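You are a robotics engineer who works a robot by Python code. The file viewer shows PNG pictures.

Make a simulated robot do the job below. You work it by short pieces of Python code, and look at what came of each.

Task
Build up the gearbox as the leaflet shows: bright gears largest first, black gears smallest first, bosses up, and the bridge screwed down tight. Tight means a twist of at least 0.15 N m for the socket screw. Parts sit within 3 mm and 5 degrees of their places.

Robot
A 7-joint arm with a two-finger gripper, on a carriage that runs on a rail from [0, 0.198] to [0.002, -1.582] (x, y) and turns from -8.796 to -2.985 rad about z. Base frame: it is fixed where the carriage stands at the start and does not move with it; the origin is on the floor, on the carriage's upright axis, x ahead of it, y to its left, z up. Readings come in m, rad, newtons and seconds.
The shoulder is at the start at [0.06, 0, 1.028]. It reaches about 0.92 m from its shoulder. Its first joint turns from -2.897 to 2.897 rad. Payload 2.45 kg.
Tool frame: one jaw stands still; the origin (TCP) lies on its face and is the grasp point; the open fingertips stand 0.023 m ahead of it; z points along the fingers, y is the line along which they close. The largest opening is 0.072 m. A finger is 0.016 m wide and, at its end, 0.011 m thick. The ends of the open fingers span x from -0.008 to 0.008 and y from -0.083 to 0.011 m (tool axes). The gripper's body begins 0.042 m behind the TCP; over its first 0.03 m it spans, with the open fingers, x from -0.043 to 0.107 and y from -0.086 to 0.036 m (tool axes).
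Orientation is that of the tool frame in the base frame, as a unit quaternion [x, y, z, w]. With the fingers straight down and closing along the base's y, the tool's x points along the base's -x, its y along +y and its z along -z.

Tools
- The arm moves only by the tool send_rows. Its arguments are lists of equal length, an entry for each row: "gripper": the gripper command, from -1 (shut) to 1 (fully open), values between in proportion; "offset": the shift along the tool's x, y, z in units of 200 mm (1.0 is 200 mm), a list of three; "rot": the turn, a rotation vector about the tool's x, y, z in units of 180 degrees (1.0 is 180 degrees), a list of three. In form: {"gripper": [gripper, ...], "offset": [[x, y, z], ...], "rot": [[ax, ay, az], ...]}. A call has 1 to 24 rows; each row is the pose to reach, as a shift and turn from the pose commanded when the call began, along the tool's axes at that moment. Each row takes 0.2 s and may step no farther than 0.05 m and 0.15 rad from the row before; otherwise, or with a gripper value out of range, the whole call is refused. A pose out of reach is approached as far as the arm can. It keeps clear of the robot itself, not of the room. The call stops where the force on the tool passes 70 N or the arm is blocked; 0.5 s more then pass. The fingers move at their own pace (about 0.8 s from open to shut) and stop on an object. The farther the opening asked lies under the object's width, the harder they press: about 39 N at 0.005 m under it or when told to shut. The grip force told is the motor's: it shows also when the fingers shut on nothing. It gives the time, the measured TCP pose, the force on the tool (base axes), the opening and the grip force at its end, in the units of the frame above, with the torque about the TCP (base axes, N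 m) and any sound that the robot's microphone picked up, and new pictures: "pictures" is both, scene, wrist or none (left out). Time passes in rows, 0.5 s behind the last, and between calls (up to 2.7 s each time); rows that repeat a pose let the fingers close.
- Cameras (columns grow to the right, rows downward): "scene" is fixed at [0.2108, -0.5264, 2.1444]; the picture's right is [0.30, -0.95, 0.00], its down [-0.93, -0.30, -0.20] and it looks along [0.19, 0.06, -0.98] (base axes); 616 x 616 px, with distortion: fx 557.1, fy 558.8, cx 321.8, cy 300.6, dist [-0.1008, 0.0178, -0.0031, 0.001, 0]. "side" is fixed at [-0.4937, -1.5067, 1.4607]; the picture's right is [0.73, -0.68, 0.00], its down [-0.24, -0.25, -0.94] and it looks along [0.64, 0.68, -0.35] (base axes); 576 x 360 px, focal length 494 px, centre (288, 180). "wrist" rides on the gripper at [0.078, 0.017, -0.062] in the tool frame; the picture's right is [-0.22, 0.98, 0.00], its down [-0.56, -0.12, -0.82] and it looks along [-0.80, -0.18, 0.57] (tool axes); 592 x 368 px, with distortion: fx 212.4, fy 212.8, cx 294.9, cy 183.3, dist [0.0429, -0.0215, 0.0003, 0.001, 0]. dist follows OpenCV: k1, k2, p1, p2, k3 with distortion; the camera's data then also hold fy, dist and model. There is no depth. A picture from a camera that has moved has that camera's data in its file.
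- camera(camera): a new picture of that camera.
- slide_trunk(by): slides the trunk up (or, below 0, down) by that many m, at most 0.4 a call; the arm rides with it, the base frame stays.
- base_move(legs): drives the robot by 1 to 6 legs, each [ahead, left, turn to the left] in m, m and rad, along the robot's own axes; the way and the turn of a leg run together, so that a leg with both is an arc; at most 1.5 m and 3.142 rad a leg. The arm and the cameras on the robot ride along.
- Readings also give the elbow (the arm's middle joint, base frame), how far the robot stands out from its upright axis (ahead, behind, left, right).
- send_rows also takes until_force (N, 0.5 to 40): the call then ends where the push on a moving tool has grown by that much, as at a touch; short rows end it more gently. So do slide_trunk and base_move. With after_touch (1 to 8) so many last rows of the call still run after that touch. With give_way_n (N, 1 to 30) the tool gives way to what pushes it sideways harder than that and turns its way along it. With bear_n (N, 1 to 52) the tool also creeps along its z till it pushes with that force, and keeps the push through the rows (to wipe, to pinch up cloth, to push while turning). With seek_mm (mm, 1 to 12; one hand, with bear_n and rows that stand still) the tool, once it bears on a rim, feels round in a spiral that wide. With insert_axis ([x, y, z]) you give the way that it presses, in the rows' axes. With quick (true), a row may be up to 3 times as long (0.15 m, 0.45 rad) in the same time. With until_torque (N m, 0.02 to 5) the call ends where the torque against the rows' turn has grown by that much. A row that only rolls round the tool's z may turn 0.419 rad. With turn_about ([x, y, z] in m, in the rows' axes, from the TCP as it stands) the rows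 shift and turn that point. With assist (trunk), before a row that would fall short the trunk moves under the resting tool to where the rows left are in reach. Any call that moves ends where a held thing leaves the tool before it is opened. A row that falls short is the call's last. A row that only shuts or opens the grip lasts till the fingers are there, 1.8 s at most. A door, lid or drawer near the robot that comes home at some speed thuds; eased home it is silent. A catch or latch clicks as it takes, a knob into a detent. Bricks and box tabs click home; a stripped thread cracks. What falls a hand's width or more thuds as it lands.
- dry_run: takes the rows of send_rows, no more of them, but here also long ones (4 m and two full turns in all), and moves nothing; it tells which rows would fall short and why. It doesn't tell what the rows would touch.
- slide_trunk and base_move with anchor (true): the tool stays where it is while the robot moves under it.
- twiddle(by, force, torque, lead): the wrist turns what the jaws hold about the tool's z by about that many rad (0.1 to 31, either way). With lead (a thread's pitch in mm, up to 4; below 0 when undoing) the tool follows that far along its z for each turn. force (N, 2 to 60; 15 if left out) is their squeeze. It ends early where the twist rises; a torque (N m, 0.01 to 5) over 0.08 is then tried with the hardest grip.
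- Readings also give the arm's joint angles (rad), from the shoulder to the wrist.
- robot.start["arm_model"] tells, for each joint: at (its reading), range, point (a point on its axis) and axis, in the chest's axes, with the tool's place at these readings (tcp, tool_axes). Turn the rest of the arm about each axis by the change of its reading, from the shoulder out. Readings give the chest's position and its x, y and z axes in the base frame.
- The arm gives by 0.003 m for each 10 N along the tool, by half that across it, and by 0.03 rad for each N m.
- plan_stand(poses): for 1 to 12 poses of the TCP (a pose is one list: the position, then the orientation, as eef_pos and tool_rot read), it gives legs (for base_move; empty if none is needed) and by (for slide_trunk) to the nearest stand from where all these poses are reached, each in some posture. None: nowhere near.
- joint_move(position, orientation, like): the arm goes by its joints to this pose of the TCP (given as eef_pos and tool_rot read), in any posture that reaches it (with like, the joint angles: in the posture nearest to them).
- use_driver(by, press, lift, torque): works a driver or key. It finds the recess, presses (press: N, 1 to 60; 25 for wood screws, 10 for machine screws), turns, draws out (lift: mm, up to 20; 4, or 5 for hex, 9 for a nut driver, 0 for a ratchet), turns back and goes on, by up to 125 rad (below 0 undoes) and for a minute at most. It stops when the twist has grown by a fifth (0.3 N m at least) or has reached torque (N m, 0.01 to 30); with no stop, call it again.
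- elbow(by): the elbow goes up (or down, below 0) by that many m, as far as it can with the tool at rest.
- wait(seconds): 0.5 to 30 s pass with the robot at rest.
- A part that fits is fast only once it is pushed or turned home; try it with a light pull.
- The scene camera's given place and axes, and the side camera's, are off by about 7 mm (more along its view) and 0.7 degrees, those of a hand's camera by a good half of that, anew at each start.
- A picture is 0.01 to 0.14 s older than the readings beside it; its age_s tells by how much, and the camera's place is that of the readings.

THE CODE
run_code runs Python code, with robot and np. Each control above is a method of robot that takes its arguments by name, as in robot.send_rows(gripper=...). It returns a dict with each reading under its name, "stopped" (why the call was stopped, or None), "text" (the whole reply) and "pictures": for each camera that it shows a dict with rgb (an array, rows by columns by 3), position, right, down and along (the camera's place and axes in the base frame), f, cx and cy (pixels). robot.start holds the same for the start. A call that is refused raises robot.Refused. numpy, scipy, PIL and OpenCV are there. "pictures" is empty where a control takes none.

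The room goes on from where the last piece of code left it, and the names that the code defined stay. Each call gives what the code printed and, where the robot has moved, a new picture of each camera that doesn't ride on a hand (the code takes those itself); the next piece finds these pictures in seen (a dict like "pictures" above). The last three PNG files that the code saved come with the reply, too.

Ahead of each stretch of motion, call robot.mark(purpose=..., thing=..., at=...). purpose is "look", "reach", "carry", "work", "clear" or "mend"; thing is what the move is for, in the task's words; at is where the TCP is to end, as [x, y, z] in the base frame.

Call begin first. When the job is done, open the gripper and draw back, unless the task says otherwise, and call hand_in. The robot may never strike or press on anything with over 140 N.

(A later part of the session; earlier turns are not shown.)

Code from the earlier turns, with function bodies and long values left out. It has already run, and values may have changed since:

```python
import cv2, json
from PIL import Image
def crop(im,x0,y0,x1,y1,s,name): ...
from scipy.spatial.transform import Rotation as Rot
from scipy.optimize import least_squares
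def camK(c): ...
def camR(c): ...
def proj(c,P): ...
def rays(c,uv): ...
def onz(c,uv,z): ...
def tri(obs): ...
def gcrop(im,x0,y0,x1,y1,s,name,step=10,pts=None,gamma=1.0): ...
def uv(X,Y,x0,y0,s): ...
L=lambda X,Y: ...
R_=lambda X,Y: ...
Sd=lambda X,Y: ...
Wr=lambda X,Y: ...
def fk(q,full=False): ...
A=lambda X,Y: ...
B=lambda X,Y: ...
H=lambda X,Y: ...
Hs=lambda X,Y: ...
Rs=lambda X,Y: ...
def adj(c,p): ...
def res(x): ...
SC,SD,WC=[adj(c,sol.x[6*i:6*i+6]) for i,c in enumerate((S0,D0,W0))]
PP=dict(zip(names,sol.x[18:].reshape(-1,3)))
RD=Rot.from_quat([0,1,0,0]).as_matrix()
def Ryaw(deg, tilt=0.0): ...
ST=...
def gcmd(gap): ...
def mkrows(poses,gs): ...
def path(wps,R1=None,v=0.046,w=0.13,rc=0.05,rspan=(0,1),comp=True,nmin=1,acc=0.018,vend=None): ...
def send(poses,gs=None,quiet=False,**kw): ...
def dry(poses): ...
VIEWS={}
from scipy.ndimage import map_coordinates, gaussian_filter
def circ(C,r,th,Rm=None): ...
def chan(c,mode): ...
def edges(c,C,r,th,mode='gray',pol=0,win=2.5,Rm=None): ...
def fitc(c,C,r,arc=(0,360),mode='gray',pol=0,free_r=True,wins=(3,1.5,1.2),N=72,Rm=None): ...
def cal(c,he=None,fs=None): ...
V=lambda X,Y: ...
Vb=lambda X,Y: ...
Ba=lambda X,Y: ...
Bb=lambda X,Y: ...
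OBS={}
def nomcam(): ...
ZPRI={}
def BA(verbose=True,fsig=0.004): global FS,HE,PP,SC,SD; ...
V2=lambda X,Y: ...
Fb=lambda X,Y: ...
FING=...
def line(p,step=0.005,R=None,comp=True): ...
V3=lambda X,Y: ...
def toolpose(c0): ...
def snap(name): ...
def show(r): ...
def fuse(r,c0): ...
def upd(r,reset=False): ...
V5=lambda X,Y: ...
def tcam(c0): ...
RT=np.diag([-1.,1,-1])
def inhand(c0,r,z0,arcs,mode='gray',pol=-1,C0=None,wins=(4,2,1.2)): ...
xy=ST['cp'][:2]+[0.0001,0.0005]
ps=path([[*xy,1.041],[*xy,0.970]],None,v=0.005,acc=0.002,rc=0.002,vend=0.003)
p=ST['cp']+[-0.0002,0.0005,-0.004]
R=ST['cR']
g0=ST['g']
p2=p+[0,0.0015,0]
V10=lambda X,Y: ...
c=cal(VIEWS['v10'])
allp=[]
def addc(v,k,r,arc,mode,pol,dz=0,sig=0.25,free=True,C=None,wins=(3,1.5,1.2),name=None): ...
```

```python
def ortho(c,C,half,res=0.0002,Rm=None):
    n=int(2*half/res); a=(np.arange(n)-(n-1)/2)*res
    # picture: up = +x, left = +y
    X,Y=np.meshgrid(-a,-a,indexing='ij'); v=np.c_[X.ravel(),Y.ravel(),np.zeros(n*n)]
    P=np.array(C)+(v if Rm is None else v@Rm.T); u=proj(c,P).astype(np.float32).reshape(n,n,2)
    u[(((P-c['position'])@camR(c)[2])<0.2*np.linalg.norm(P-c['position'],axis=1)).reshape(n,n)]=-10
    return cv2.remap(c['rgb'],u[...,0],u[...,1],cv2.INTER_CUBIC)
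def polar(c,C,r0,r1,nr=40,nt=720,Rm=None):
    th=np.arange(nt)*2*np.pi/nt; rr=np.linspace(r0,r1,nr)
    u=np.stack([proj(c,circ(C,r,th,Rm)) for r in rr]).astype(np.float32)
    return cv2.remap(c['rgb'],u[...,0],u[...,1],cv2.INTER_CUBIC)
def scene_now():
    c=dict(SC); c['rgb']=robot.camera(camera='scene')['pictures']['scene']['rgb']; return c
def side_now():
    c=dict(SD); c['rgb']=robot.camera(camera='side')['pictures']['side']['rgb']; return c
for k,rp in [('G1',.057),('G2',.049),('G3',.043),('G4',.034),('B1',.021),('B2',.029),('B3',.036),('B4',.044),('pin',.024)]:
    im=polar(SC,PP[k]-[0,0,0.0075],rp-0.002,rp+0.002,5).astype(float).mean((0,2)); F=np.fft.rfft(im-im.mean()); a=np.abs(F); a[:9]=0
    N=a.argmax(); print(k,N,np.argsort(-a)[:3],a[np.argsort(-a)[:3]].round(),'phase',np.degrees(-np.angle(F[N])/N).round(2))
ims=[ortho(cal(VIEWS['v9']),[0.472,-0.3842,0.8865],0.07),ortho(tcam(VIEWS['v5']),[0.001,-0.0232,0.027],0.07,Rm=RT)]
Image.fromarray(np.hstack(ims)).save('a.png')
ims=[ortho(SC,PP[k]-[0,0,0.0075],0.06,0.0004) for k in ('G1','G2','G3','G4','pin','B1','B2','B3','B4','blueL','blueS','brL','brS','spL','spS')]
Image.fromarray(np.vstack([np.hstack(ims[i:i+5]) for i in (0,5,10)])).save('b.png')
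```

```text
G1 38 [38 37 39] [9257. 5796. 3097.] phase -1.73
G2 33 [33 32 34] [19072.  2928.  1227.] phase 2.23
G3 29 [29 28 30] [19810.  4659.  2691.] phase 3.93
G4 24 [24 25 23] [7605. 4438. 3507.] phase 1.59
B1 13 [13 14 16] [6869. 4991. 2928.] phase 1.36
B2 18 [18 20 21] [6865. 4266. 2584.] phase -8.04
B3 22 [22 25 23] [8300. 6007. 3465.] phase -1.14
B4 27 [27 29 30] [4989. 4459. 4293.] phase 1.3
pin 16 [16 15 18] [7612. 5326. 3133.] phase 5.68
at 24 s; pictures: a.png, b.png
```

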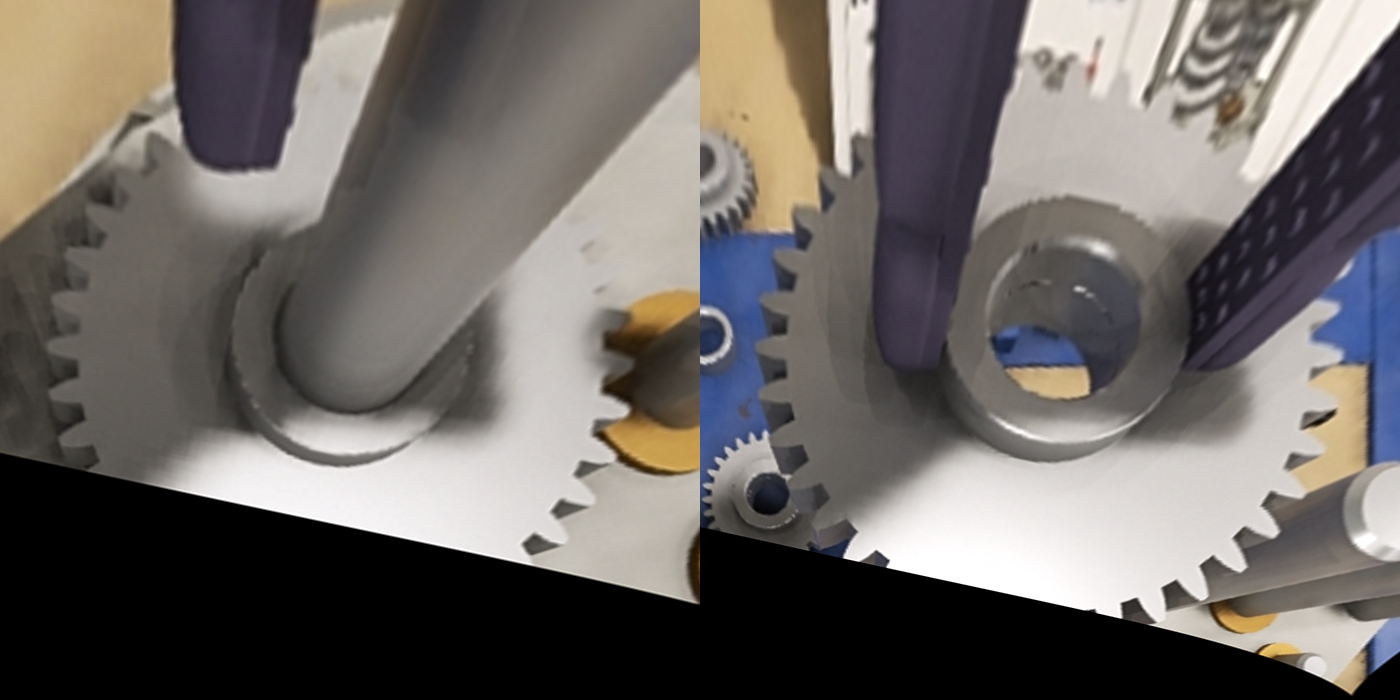

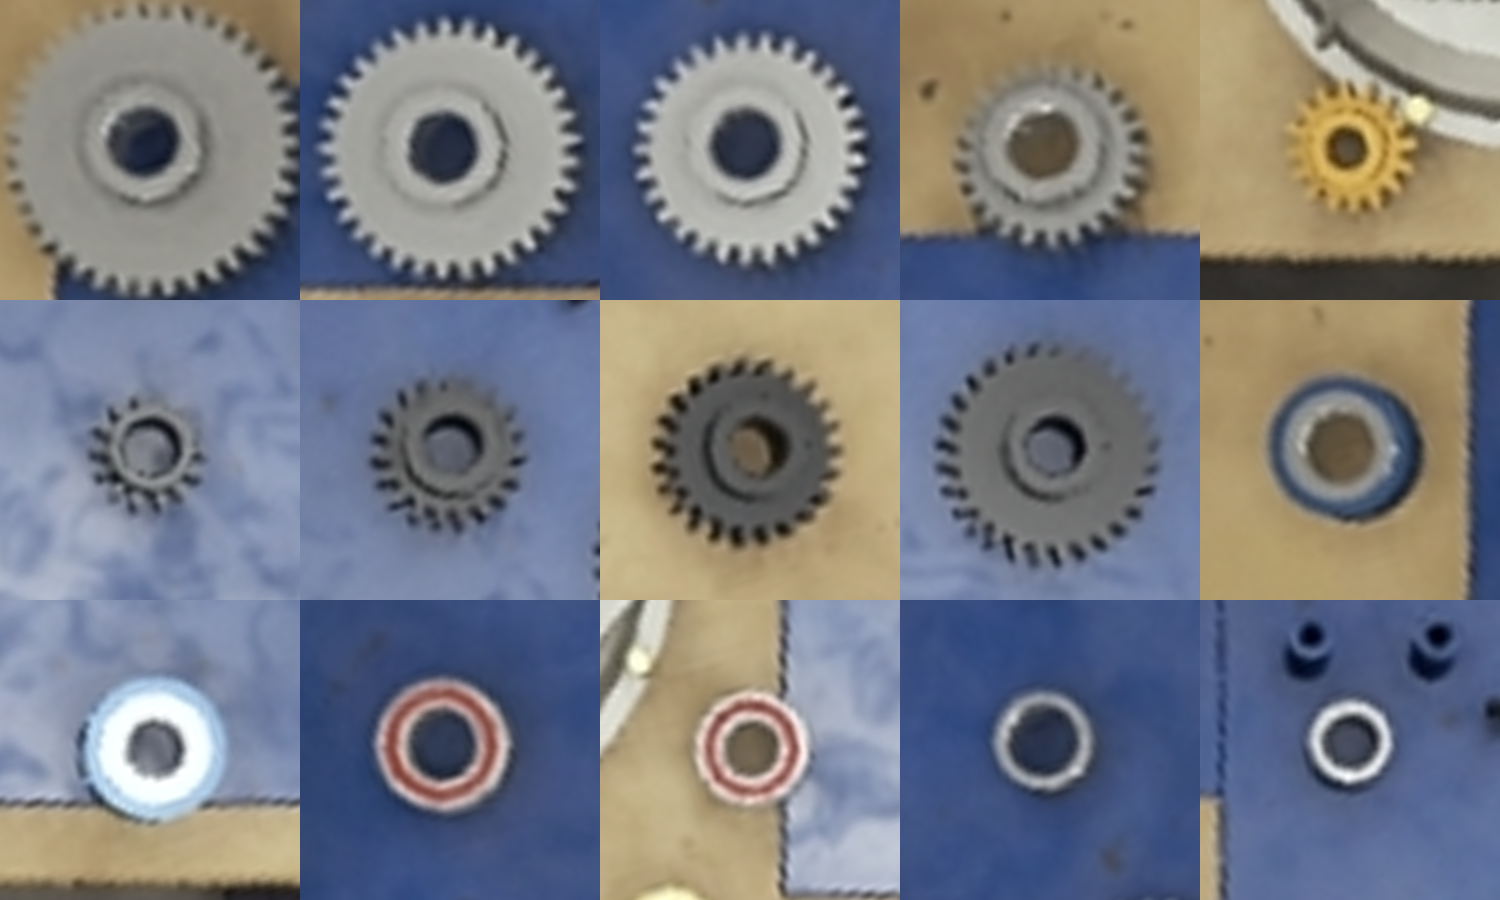

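```python
TN=dict(G1=38,G2=33,G3=29,G4=24,B1=13,B2=18,B3=22,B4=27,pin=16)
GS=dict(th=0.0040,add=0.003)
def outline(N,ph,th=None,add=None,m=0.003):
    th=GS['th'] if th is None else th; add=GS['add'] if add is None else add
    rp=N*m/2; al=np.radians(20); rb=rp*np.cos(al); inv=lambda a:np.tan(a)-a
    def half(r):
        r=np.maximum(r,rb); return th/2/rp+inv(al)-inv(np.arccos(rb/r))
    P=[];T=[];A=[]
    for k in range(N):
        a0=ph+2*np.pi*k/N
        for sgn in (1,-1):
            for r in rp+np.array([-0.0022,-0.001,0.0002,0.0014]):
                p=lambda r:r*np.array([np.cos(a0+sgn*half(r)),np.sin(a0+sgn*half(r)),0])
                P.append(p(r)); t=p(r+1e-4)-p(r); T.append(-sgn*t/np.linalg.norm(t)); A.append(a0)
        P.append((rp+add)*np.array([np.cos(a0),np.sin(a0),0])); T.append(np.array([-np.sin(a0),np.cos(a0),0])); A.append(a0)
    return np.array(P),np.array(T),np.degrees(A)
def fitg(c,C,N,ph,arcs=((0,360),),free=('x','y','ph'),Rm=None,wins=(2.0,1.2,1.0),pol=0,scan=True):
    M=np.eye(3) if Rm is None else Rm; im=c['rgb'].astype(float)
    prm=dict(x=0,y=0,z=0,ph=0,th=0,add=0,rx=0,ry=0); rp=N*0.0015
    def pts(q):
        P,T,A=outline(N,ph+q['ph']/rp,GS['th']+q['th'],GS['add']+q['add']); Q=M@Rot.from_rotvec([q['rx']/rp,q['ry']/rp,0]).as_matrix()
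        return np.array(C)+M@[q['x'],q['y'],q['z']]+P@Q.T,T@Q.T,A
    def geo(q):
        P,T,A=pts(q); p=proj(c,P); t=proj(c,P+T*1e-4)-p; t/=np.linalg.norm(t,axis=1,keepdims=True); n=np.c_[t[:,1],-t[:,0]]
        o=proj(c,P+np.cross(T,M[:,2])*1e-4)-p; n*=np.sign((n*o).sum(1))[:,None]
        sel=np.zeros(len(P),bool)
        for a,b in arcs: sel|=((A-a)%360)<=(b-a)
        sel&=(p[:,0]>3)&(p[:,0]<im.shape[1]-4)&(p[:,1]>3)&(p[:,1]<im.shape[0]-4)
        return p,n,sel
    from scipy.ndimage import spline_filter
    cf=[spline_filter(im[...,k],3) for k in range(3)]
    samp=lambda X,Y:np.stack([map_coordinates(cf[k],[Y,X],order=3,prefilter=False,mode='nearest') for k in range(3)],-1)
    def grad(a,b):
        d=a-b; return np.linalg.norm(d,axis=-1) if pol==0 else pol*d.sum(-1)/1.73
    if scan:
        sc_=[]; phs=np.linspace(-0.5,0.5,24,endpoint=False)*0.003*np.pi
        for d in phs:
            p,n,sel=geo(dict(prm,ph=d)); p=p[sel];n=n[sel]; g=grad(samp(*(p+0.6*n).T),samp(*(p-0.6*n).T)); sc_.append(np.mean(np.sign(g)*np.sqrt(np.abs(g))))
        prm['ph']=phs[np.argmax(sc_)]; o=np.argmax(sc_); scr=(round(sc_[o],2),round(sc_[(o+12)%24],2))
    else: scr=None
    for win in wins:
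        p,n,sel=geo(prm); s=np.arange(-win-0.5,win+0.51,0.125)
        V=samp(p[:,None,0]+n[:,None,0]*s,p[:,None,1]+n[:,None,1]*s); g=grad(V[:,8:],V[:,:-8]); ss=s[4:-4]; k=g.argmax(1)
        ok=sel&(k>0)&(k<len(ss)-1)&(g.max(1)>5); e=p+n*ss[k][:,None]
        def f(x):
            q=dict(prm); q.update(zip(free,x)); return ((proj(c,pts(q)[0])-e)*n).sum(1)[ok]
        so=least_squares(f,[prm[k] for k in free],x_scale=1e-3,loss='cauchy',f_scale=0.3); prm.update(zip(free,so.x))
    pitch=360/N; phd=(np.degrees(ph+prm['ph']/rp)+pitch/2)%pitch-pitch/2
    return dict(C=np.array(C)+M@[prm['x'],prm['y'],prm['z']],ph=phd,prm={k:round(prm[k]*1000,2) for k in free},rms=round(float(np.median(np.abs(so.fun))),2),n=int(ok.sum()),scan=scr,fit=proj(c,pts(prm)[0])[sel])
c=tcam(VIEWS['v5'])
f=fitg(c,[0.001,-0.0232,0.027],38,0,[(60,150),(190,280)],Rm=RT,free=('x','y','z','ph','th','add','rx','ry'),wins=(3,2,1.2,1),pol=-1); print({k:v for k,v in f.items() if k!='fit'})
gcrop(c['rgb'],90,0,390,200,5,'a.png',pts=f['fit'])
c=cal(VIEWS['v9'])
f=fitg(c,[0.472,-0.3842,0.886],38,0,[(45,120),(220,270)],free=('x','y','z','ph','th','add'),wins=(3,2,1.2,1),pol=-1); print({k:v for k,v in f.items() if k!='fit'})
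gcrop(c['rgb'],120,0,380,140,6,'b.png',pts=f['fit'])
```

```text
{'C': array([ 0.0004, -0.0233,  0.0281]), 'ph': np.float64(3.6271139796028002), 'prm': {'x': np.float64(0.61), 'y': np.float64(-0.12), 'z': np.float64(-1.11), 'ph': np.float64(3.61), 'th': np.float64(-0.27), 'add': np.float64(-0.62), 'rx': np.float64(-0.29), 'ry': np.float64(0.16)}, 'rms': 0.11, 'n': 151, 'scan': (np.float64(5.34), np.float64(-2.73))}
{'C': array([ 0.4718, -0.3828,  0.8848]), 'ph': np.float64(2.970688016955794), 'prm': {'x': np.float64(-0.22), 'y': np.float64(1.44), 'z': np.float64(-1.17), 'ph': np.float64(2.96), 'th': np.float64(-0.26), 'add': np.float64(-0.55)}, 'rms': 0.12, 'n': 103, 'scan': (np.float64(1.75), np.float64(-1.12))}
at 24 s; pictures: a.png, b.png
```

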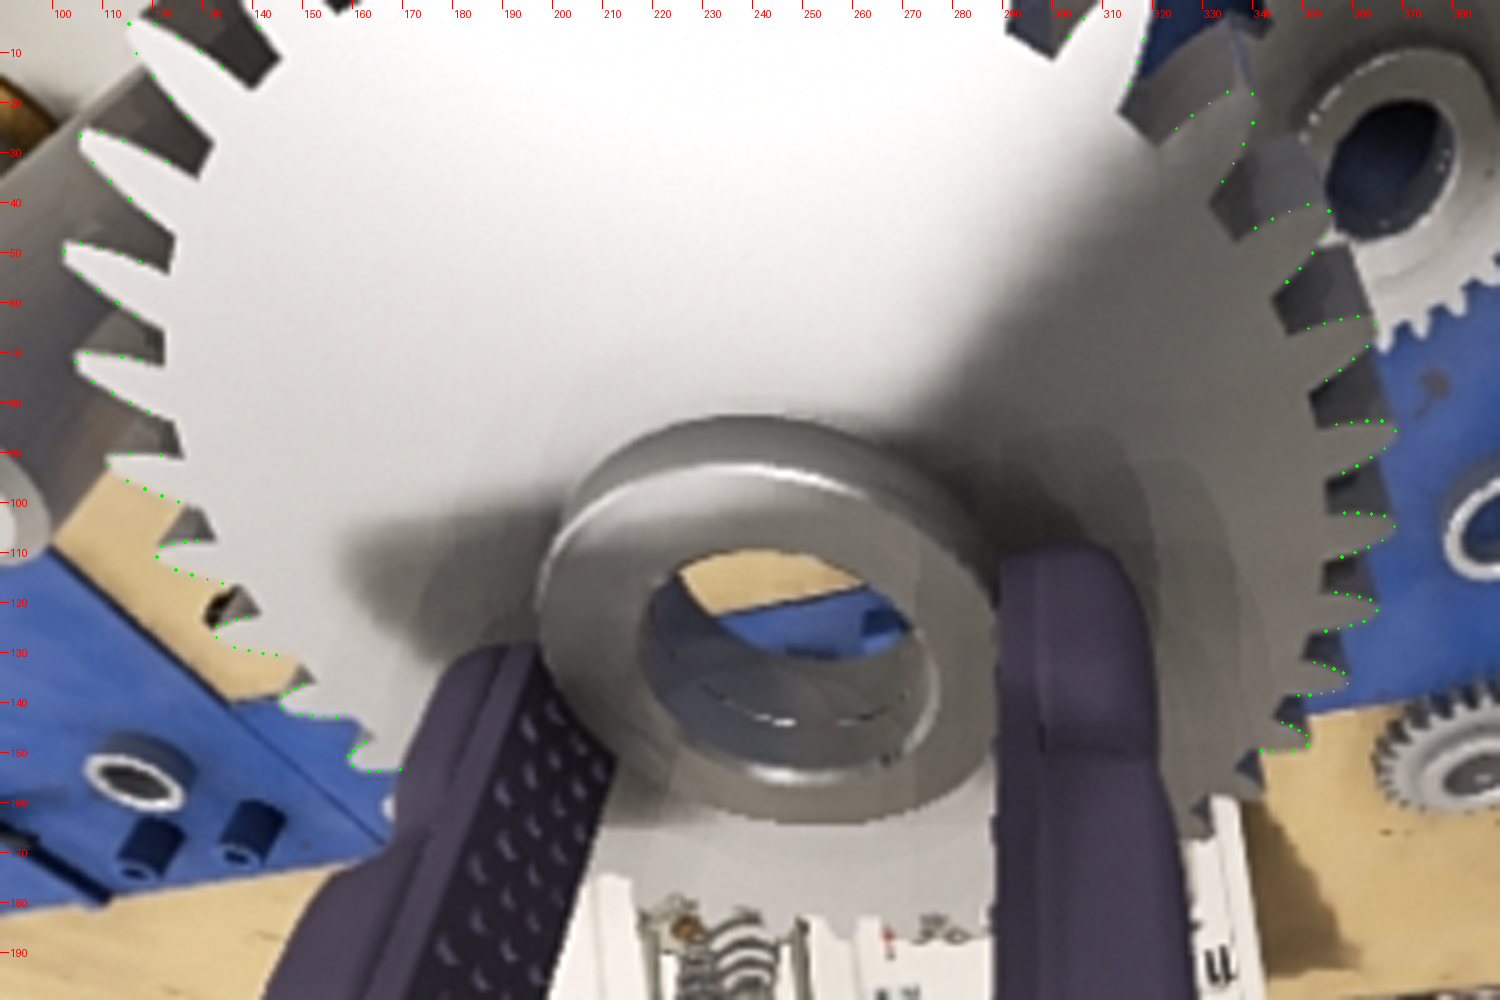

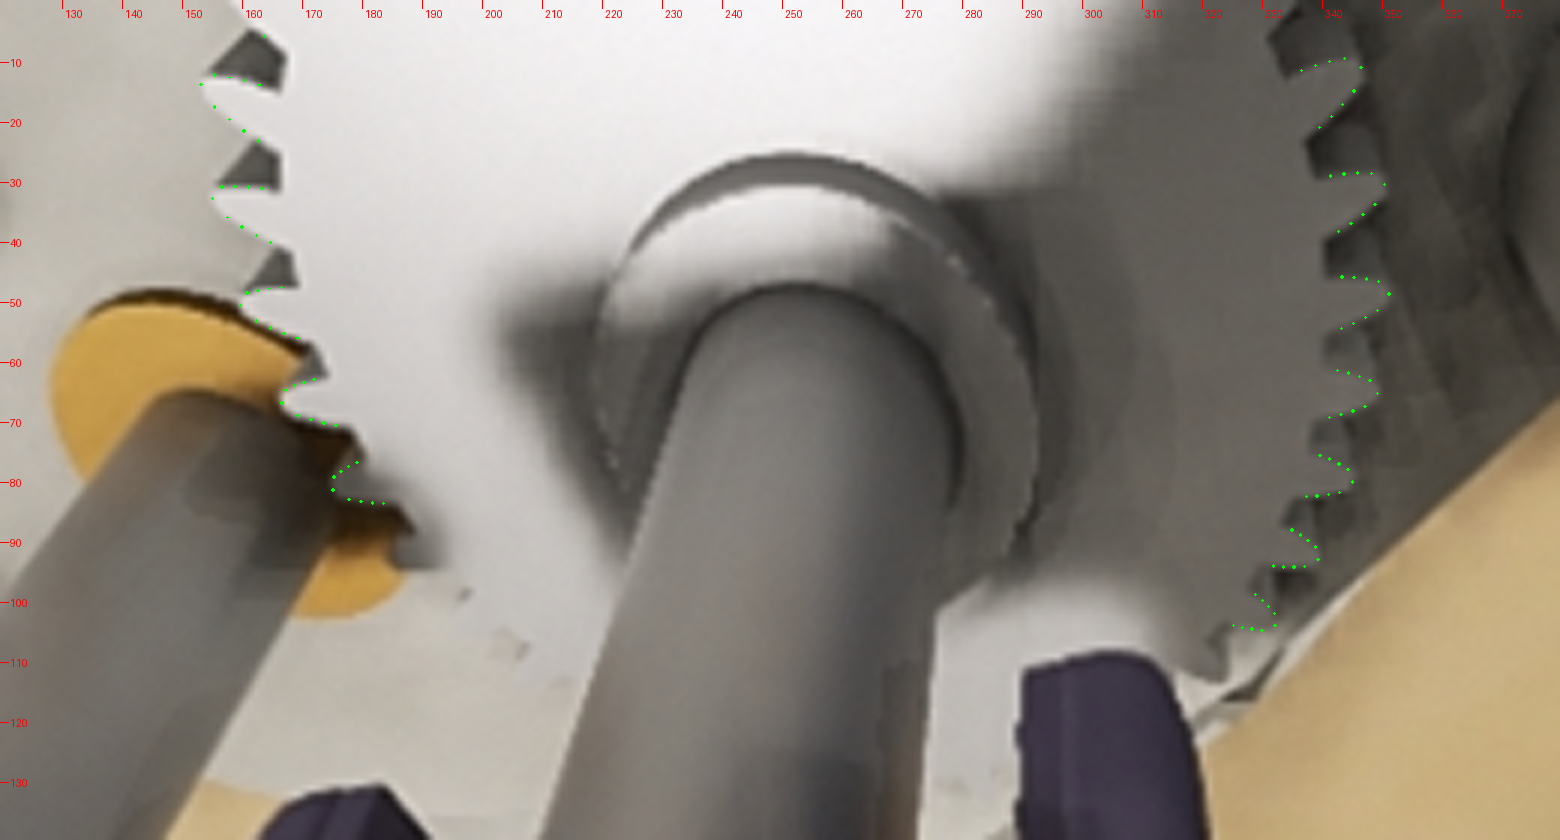

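```python
GS.update(th=0.00374,add=0.0024); PH={'G1':2.97}
def meshphase(k2,k1,C2,C1):
    phi=np.degrees(np.arctan2(C2[1]-C1[1],C2[0]-C1[0])); a1=(PH[k1]-phi)*TN[k1]/360
    p2=360/TN[k2]; return ((0.5-a1)*p2+phi+180+p2/2)%p2-p2/2
print(meshphase('B1','G1',PP['in'],PP['out']))
def base(dy):
    ep=ST['p']-ST['cp']; eR=ST['R']@ST['cR'].T
    r=robot.base_move(legs=[[0,dy,0]]); upd(r,True); show(r); print(r['robot x, y, heading'],r['chest position'],r['chest axes']); return r
robot.mark(purpose='reach',thing='smallest black gear',at=[0.4495,-0.666,0.861])
base(-0.13); snap('v11')
hv=[0.4495,-0.6823+0.0155+0.005,0.90]
r=send(path([[0.46,-0.655,1.05],hv],RD,rc=0.05),gcmd(0.044))
c=snap('v12'); gcrop(c['rgb'],150,0,390,180,6,'b.png',pts=proj(c,[PP['B1'],PP['B2']]))
c=cal(VIEWS['v11']); gcrop(c['rgb'],100,0,592,220,3.1,'a.png',pts=proj(c,[PP[k] for k in('out','in','pR','pL','bhL','bhR','s1','s2')]))
```

```text
-2.2928968296334133
t 25.7 p [ 0.4742 -0.487   1.0509] err [0. 0. 0.] rv [ 0.19 -0.08  0.21] F [0.0, -0.1, 0.4] T [0.01, 0.01, 0.02] gap 0.0535 gf 0.2 q [0.656, 0.552, -0.089, 1.517, -0.295, 1.267, -1.114]
[-0.0001, -0.1283, 0.006] [0.0001, -0.1289, 1.0283] [[1.0, 0.0014, 0.0], [-0.0014, 1.0, 0.0001], [0.0, -0.0001, 1.0]]
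t 27.9 p [ 0.4482 -0.6624  0.8999] err [-1.3 -0.6 -0.1] rv [0.18 0.02 0.14] F [-0.4, 0.8, -0.6] T [0.01, 0.01, 0.02] gap 0.0445 gf 0.0 q [0.909, 1.0, -0.072, 1.112, -0.262, 1.216, -1.321]
at 28 s; pictures: scene, side, b.png, a.png
```

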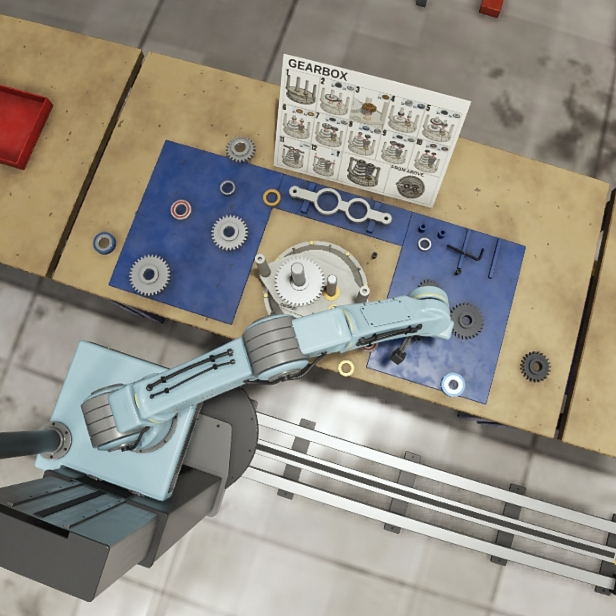

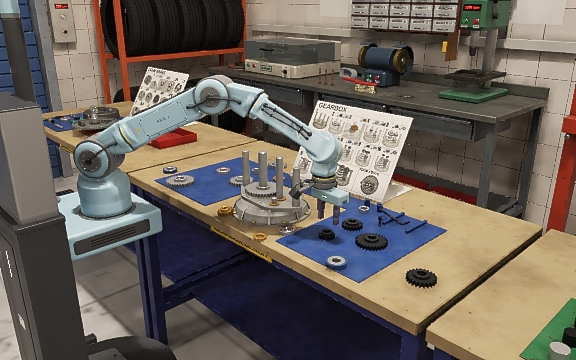

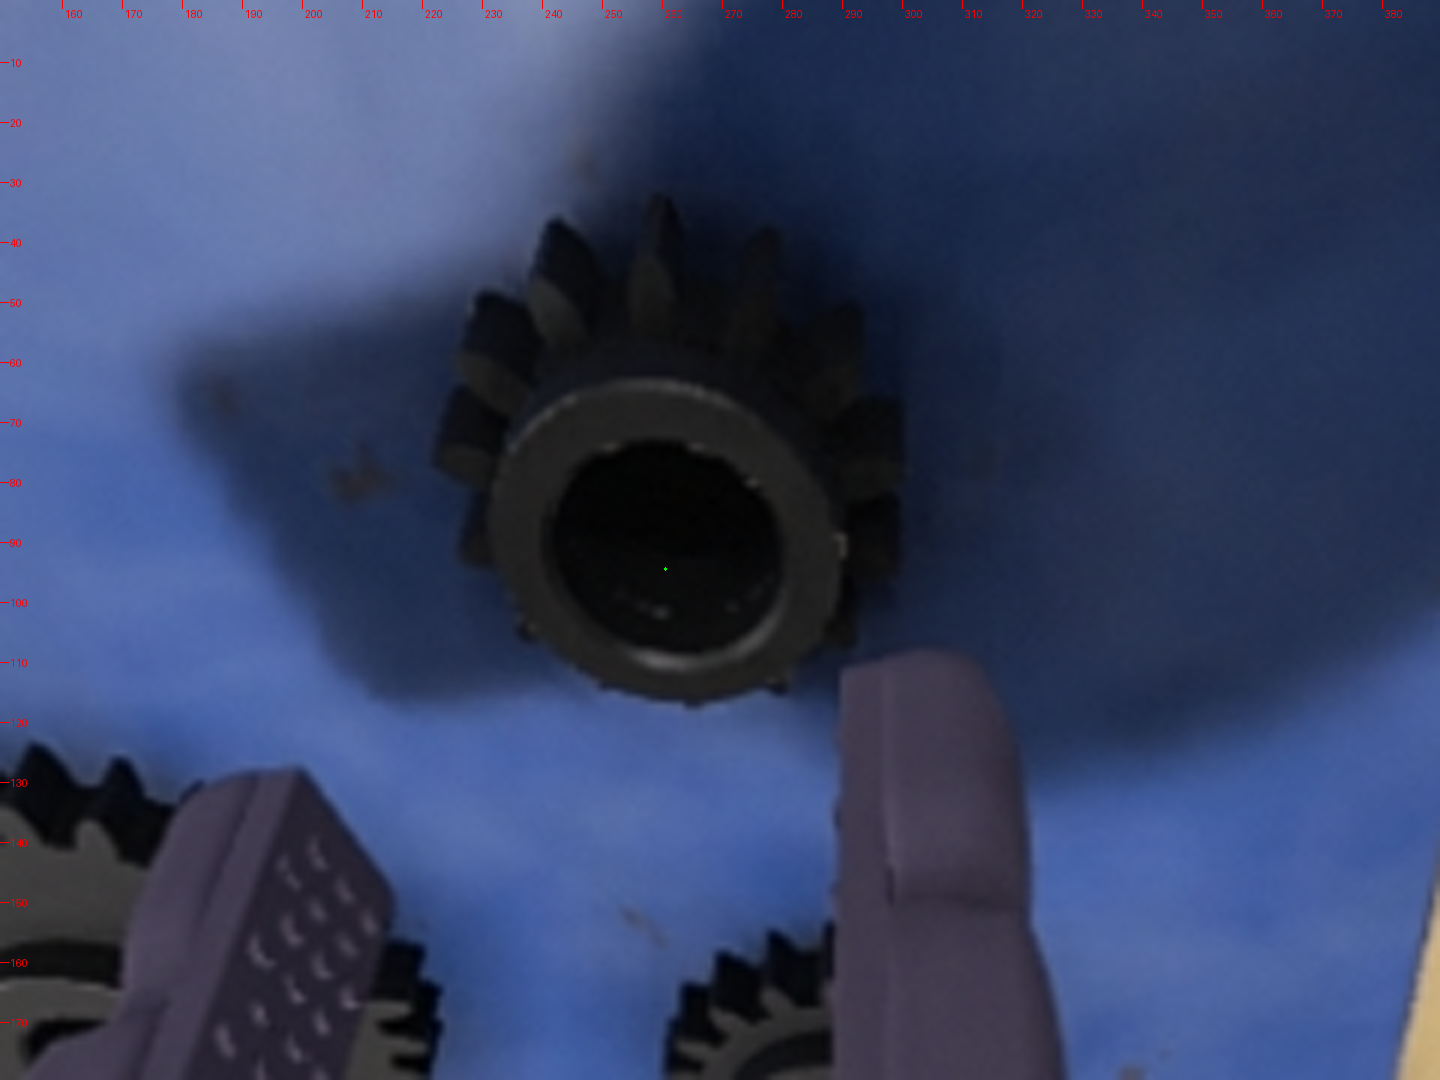

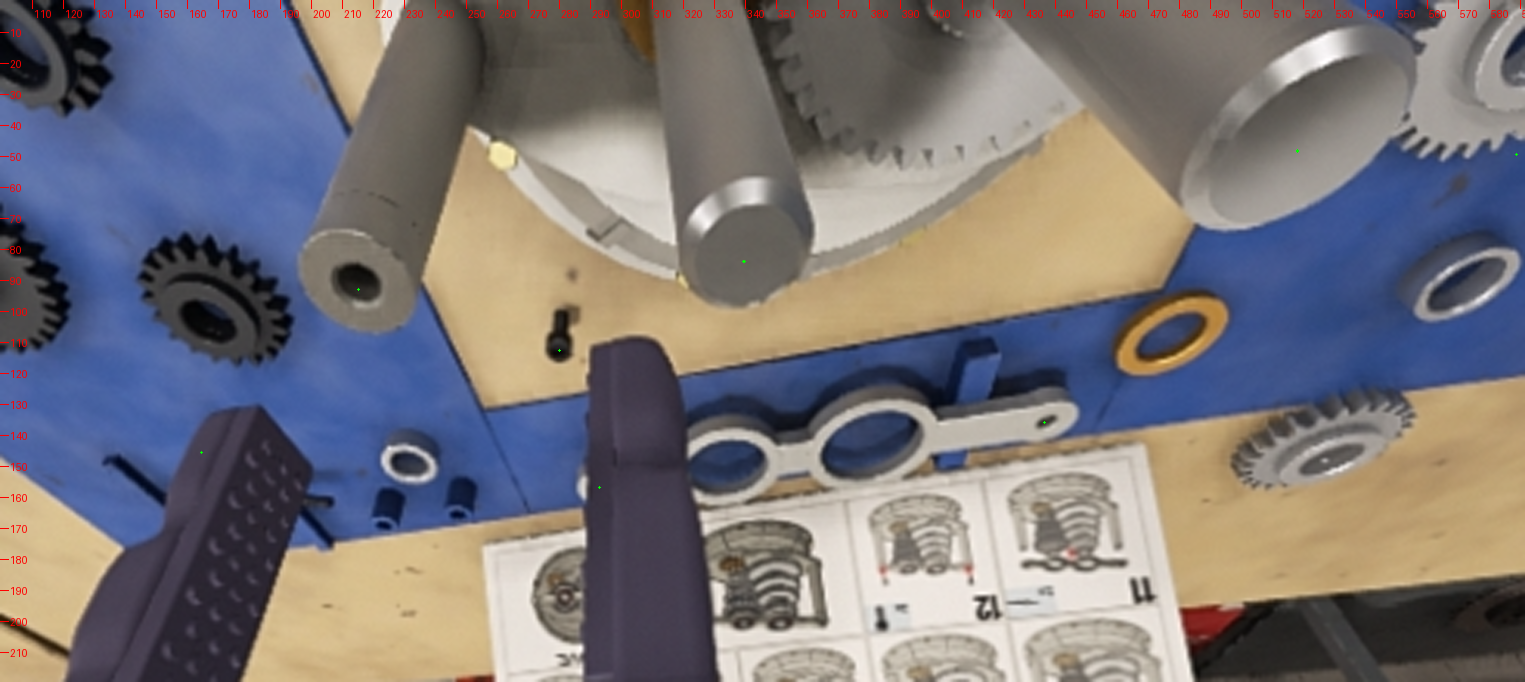

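```python
allp=[]
addc('v11','in',0.0087,[(-80,80),(150,200)],'col',0,wins=(2,1.2))
addc('v11','out',0.0116,[(-90,120)],'gray',0,wins=(2,1.2),free=False)
addc('v11','pR',0.011,[(0,360)],'col',0)
addc('v11','bhL',0.0041,(0,360),'gray',1); addc('v11','waL',0.0132,(0,360),'yel',1); addc('v11','spS',0.0167,(-90,100),'gray',-1); addc('v11','spL',0.019,(0,360),'gray',-1)
addc('v11','B2',0.0122,(100,260),'gray',1,free=False)
OBS[('v11','s1')]=(uv(559,349,100,0,3.1),0.4); OBS[('v11','m6')]=(uv(486,410,100,0,3.1),0.5)
c=cal(VIEWS['v12'])
f=fitc(c,onz(c,[uv(665,553,150,0,6)],0.844)[0],0.0165,[(120,240),(-60,60)],'col',0); print(f['C'],f['r'],f['rms'])
OBS[('v12','B1')]=(f['uv'],0.25)
ZPRI['B1']=(0.8443,0.0008)
s=BA(['G1','out','in','pL','pR','stub','wo','wi','m2','spS','B1','B2','s1','s2','bhL','bhR','waL','pin'])
c=cal(VIEWS['v12'])
f=fitc(c,PP['B1'],0.0165,[(120,240),(-60,60)],'col',0); print(f['C'],f['r'],f['rms'])
def pg(g): print({k:(v if k!='prm' else {a:float(b) for a,b in v.items()}) for k,v in g.items() if k!='fit'})
def boost(c,g=0.55):
    c=dict(c); c['rgb']=(255*(c['rgb']/255.)**g).astype(np.uint8); return c
g=fitg(boost(c),f['C']-[0,0,0.008],13,0,[(90,280)],free=('z','ph'),pol=-1); pg(g)
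gcrop(boost(c)['rgb'],210,20,320,130,10,'b.png',pts=list(f['fit'])+list(g['fit']))
```

```text
v11 in [ 0.4714 -0.4628  1.0064] 0.00883 0.35 36
v11 out [ 0.4711 -0.3834  1.0061] 0.0116 0.07 27
v11 pR [ 0.4712 -0.5347  0.9901] 0.01091 0.18 72
v11 bhL [ 0.6937 -0.2973  0.8496] 0.00422 0.08 72
v11 waL [ 0.6654 -0.2452  0.8305] 0.01194 0.35 67
v11 spS [ 0.663  -0.6441  0.8384] 0.01606 0.09 38
v11 spL [ 0.6559 -0.1308  0.8384] 0.01886 0.18 72
v11 B2 [ 0.5543 -0.6872  0.844 ] 0.0122 0.08 32
[ 0.4486 -0.6818  0.844 ] 0.016896705099959823 0.1495636690043885
HE [ 0.0008  0.004   0.0111  0.01   -0.005   0.0043] +- [0.0005 0.0003 0.0009 0.0012 0.0011 0.0009] FS -0.0006 0.0017 rms 0.66 fing [-1.4 -0.5  2.1  0.7 -1.1  2.3 -0.9 -0.8  2.1  0.8  0.6 -1. ]
cam in tool [ 0.0671  0.0157 -0.0587]
m2 [ 0.332 -0.253  0.823] [0.9 0.9 0.9] {'scene': 0.1, 'side': 0.3, 'start': 0.1}
out [ 0.4713 -0.3837  1.0065] [0.6 0.6 0.6] {'scene': 0.3, 'side': 0.2, 'start': 0.6, 'v1': 0.1, 'v5': 0.8, 'v10': 0.3, 'v8': 0.3, 'v11': 0.2}
in [ 0.4719 -0.4627  1.006 ] [0.6 0.6 0.7] {'scene': 0.5, 'side': 0.6, 'v1': 0.2, 'v10': 0.1, 'v7': 0.1, 'v11': 0.2}
pL [ 0.4712 -0.2976  0.9901] [0.7 0.7 0.8] {'scene': 0.4, 'side': 0.2, 'start': 0.3, 'v1': 0.3, 'v10': 0.1}
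pR [ 0.4713 -0.5348  0.99  ] [0.7 0.7 0.9] {'scene': 0.2, 'side': 0.3, 'start': 0.4, 'v11': 0.0}
stub [ 0.4311 -0.4814  0.8904] [0.7 0.7 1.1] {'scene': 0.3, 'side': 0.2, 'v1': 0.3}
B1 [ 0.4487 -0.6818  0.8441] [0.6 0.6 0.6] {'scene': 0.1, 'side': 0.0, 'start': 0.4, 'v1': 0.2, 'v12': 0.0}
B2 [ 0.5534 -0.6873  0.8441] [0.8 0.9 0.7] {'scene': 0.4, 'side': 0.1, 'start': 0.4, 'v5': 1.0, 'v11': 0.3}
spS [ 0.6626 -0.6445  0.8385] [0.9 0.9 0.9] {'scene': 0.5, 'side': 0.1, 'start': 0.3, 'v1': 0.1, 'v5': 0.1, 'v11': 0.1}
pin [ 0.3421 -0.3488  0.8419] [1.  0.9 1.4] {'scene': 0.1, 'side': 0.3, 'start': 0.2}
G1 [0.7106 0.0337 0.8431] [0.7 0.7 0.8] {'scene': 0.4, 'side': 0.7, 'start': 0.3, 'v1': 0.1, 'v2': 0.1, 'v3': 0.1}
waL [ 0.6677 -0.2441  0.8296] [1.  0.8 1.1] {'scene': 0.1, 'side': 0.4, 'v1': 0.1, 'v10': 0.1, 'v7': 0.4, 'v11': 0.5}
s1 [ 0.5973 -0.5337  0.8478] [0.9 0.8 1.1] {'scene': 0.1, 'side': 0.1, 'v1': 0.3, 'v10': 0.2, 'v11': 0.3}
s2 [ 0.6172 -0.7388  0.8535] [0.9 1.  1. ] {'scene': 0.1, 'side': 0.2, 'v5': 0.2, 'v10': 0.4}
wo [ 0.4713 -0.3838  0.8719] [0.6 0.7 0.8] {'v1': 0.1, 'scene': 0.2, 'side': 0.1}
wi [ 0.4717 -0.4621  0.8717] [0.6 0.7 0.8] {'v1': 0.0, 'scene': 0.0, 'v5': 0.5, 'v10': 0.1, 'v9': 0.1}
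bhR [ 0.694  -0.5355  0.8497] [1.  0.9 0.9] {'v1': 0.0, 'scene': 0.0, 'v10': 0.0}
bhL [ 0.694  -0.2977  0.8497] [0.9 0.7 0.9] {'v1': 0.1, 'scene': 0.1, 'v10': 0.2, 'v9': 0.2, 'v8': 0.1, 'v7': 0.3, 'v11': 0.0}
[ 0.4485 -0.6817  0.8441] 0.01689802822155441 0.1431838507532565
{'C': array([ 0.4485, -0.6817,  0.8368]), 'ph': np.float64(2.8526950191293565), 'prm': {'z': 0.71, 'ph': 0.97}, 'rms': 0.33, 'n': 21, 'scan': (np.float64(0.74), np.float64(-1.23))}
at 28 s; pictures: b.png
```

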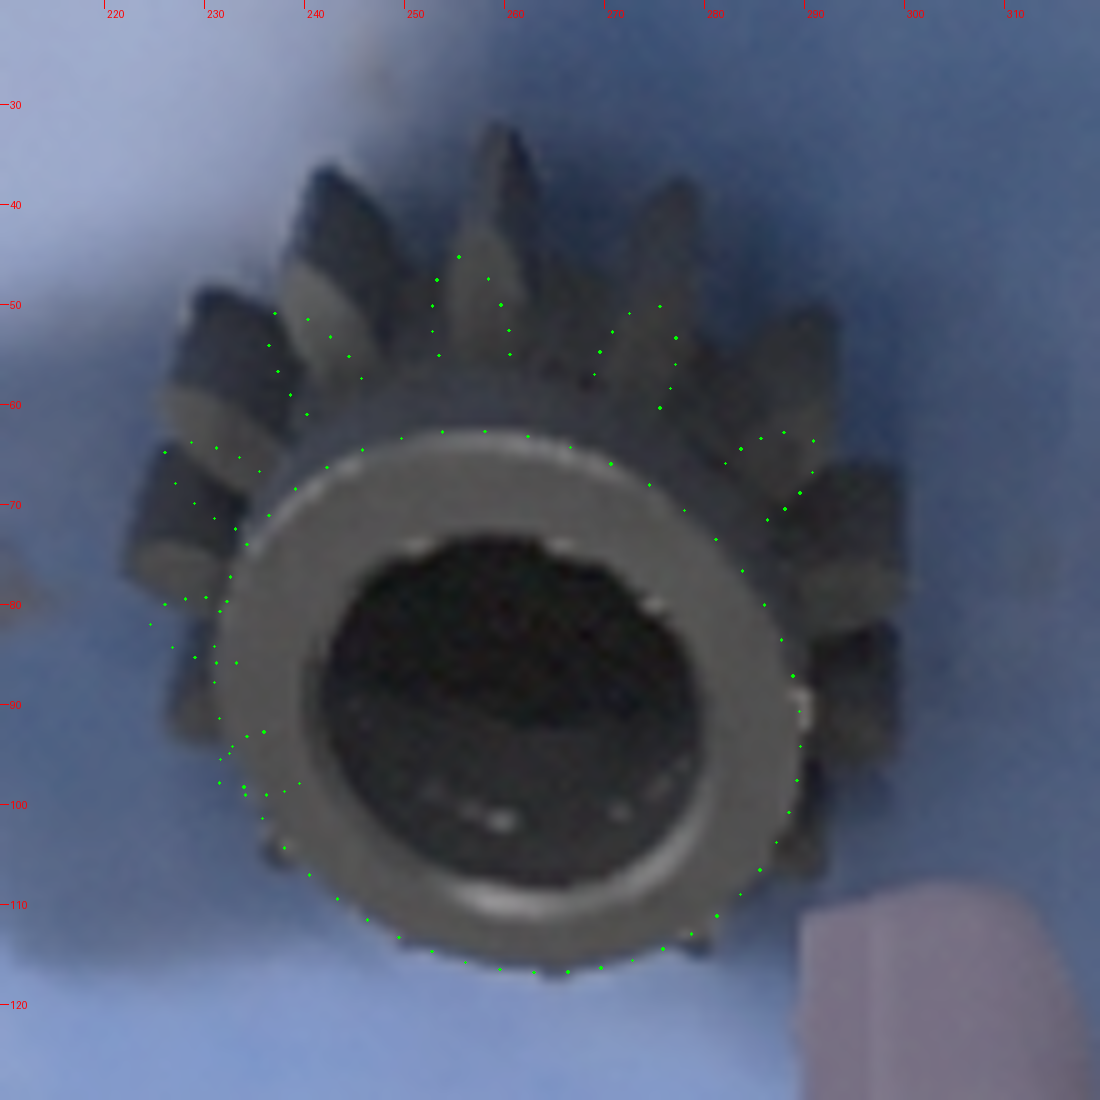

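```python
TN.update(B1=14,B2=19,B3=23,B4=28)
g=fitg(boost(c),f['C']-[0,0,0.008],14,0,[(70,280)],free=('z','ph'),pol=-1); pg(g)
gcrop(boost(c)['rgb'],210,20,320,130,8,'b.png',pts=list(f['fit'])+list(g['fit']))
c11=boost(cal(VIEWS['v11']))
for N in (18,19,20): g2=fitg(c11,PP['B2']-[0,0,0.008],N,0,[(60,280)],free=('x','y','ph'),pol=-1); pg(g2)
c9=cal(VIEWS['v9']); g1=fitg(c9,[0.4718,-0.383,0.885],38,np.radians(3),[(45,120),(220,270)],free=('x','y','z','ph'),pol=-1,scan=False); pg(g1)
c10=cal(VIEWS['v10']); g1=fitg(c10,[0.4718,-0.3835,0.885],38,np.radians(3),[(20,110),(255,310)],free=('x','y','ph'),pol=-1,scan=False); pg(g1)
PH['G1']=3.0
print(meshphase('B1','G1',PP['in'],PP['out']))
```

```text
{'C': array([ 0.4485, -0.6817,  0.8366]), 'ph': np.float64(11.860338002070257), 'prm': {'z': 0.5, 'ph': 4.35}, 'rms': 0.14, 'n': 50, 'scan': (np.float64(2.0), np.float64(-2.13))}
{'C': array([ 0.5515, -0.6861,  0.8361]), 'ph': np.float64(-7.2825894635123865), 'prm': {'x': -1.89, 'y': 1.21, 'ph': -3.43}, 'rms': 0.27, 'n': 80, 'scan': (np.float64(4.08), np.float64(-3.3))}
{'C': array([ 0.5531, -0.687 ,  0.8361]), 'ph': np.float64(0.9611122797829292), 'prm': {'x': -0.33, 'y': 0.3, 'ph': 0.48}, 'rms': 0.25, 'n': 83, 'scan': (np.float64(6.62), np.float64(-5.73))}
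{'C': array([ 0.5537, -0.689 ,  0.8361]), 'ph': np.float64(6.3129660194458275), 'prm': {'x': 0.29, 'y': -1.68, 'ph': 3.31}, 'rms': 0.27, 'n': 81, 'scan': (np.float64(3.79), np.float64(-3.6))}
{'C': array([ 0.4716, -0.3826,  0.8851]), 'ph': np.float64(2.9119275855410933), 'prm': {'x': -0.2, 'y': 0.4, 'z': 0.13, 'ph': -0.09}, 'rms': 0.13, 'n': 104, 'scan': None}
{'C': array([ 0.4725, -0.3833,  0.885 ]), 'ph': np.float64(2.932598567452903), 'prm': {'x': 0.67, 'y': 0.15, 'ph': -0.07}, 'rms': 0.13, 'n': 97, 'scan': None}
6.191292485994854
at 28 s; pictures: b.png
```

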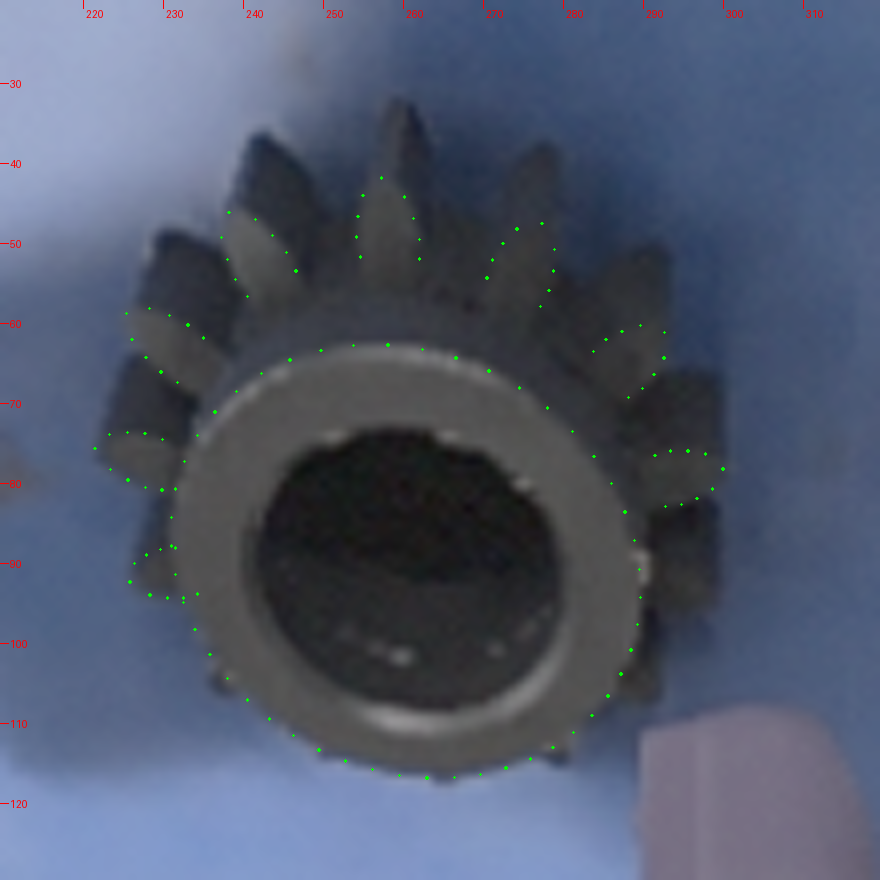

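```python
SH=dict(out=np.array([0.4712,-0.3839,1.0062]),inp=np.array([0.4713,-0.4620,1.0062]))
PH['G1']=2.93; print(meshphase('B1','G1',SH['inp'],SH['out']))
def grasp(C,r,z,R=RD,clear=0.002,sq=0.008,**kw):
    yv=R[:,1]; p=np.array([C[0],C[1],z])+yv*(r+clear)
    ps=path([p+[0,0,min(0.02,0.6*(ST['p'][2]-z))],p],R,rc=0.008,acc=0.008,vend=0.005,v=0.02,rspan=(0,0.6))
    p2=(ps[-1][0]-yv*(clear-0.0003),ps[-1][1]); g0=ST['g']
    return send(ps+[p2,p2],[g0]*len(ps)+[min(g0,gcmd(2*r+0.005)),gcmd(2*r-sq)],**kw)
r=grasp(f['C'],0.017,0.8607)
c=snap('v13')
C,f=inhand(boost(VIEWS['v13']),0.0169,0.016,[(120,240),(-50,50)],mode='col',pol=0); print(C,f['rms'])
g=fitg(boost(tcam(VIEWS['v13'])),C+[0,0,0.0075],14,0,[(110,250)],free=('z','ph'),pol=-1,Rm=RT); pg(g)
gcrop(boost(c)['rgb'],180,60,340,190,8,'b.png',pts=list(f['fit'])+list(g['fit']))
```

```text
5.1767732674685085
t 30.1 p [ 0.45   -0.6634  0.8614] err [0.1 0.4 0.7] rv [-0.31 -0.23 -0.39] F [0.4, 0.1, -0.1] T [-0.02, 0.02, -0.02] gap 0.0324 gf 35.1 q [0.909, 1.054, -0.068, 1.121, -0.234, 1.127, -1.281]
[ 0.0008 -0.0169  0.0176] 0.07358661964854266
{'C': array([ 0.0008, -0.0169,  0.0252]), 'ph': np.float64(11.840422487870423), 'prm': {'z': -0.09, 'ph': 4.34}, 'rms': 0.15, 'n': 35, 'scan': (np.float64(1.81), np.float64(-1.64))}
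at 30 s; pictures: scene, side, b.png
```

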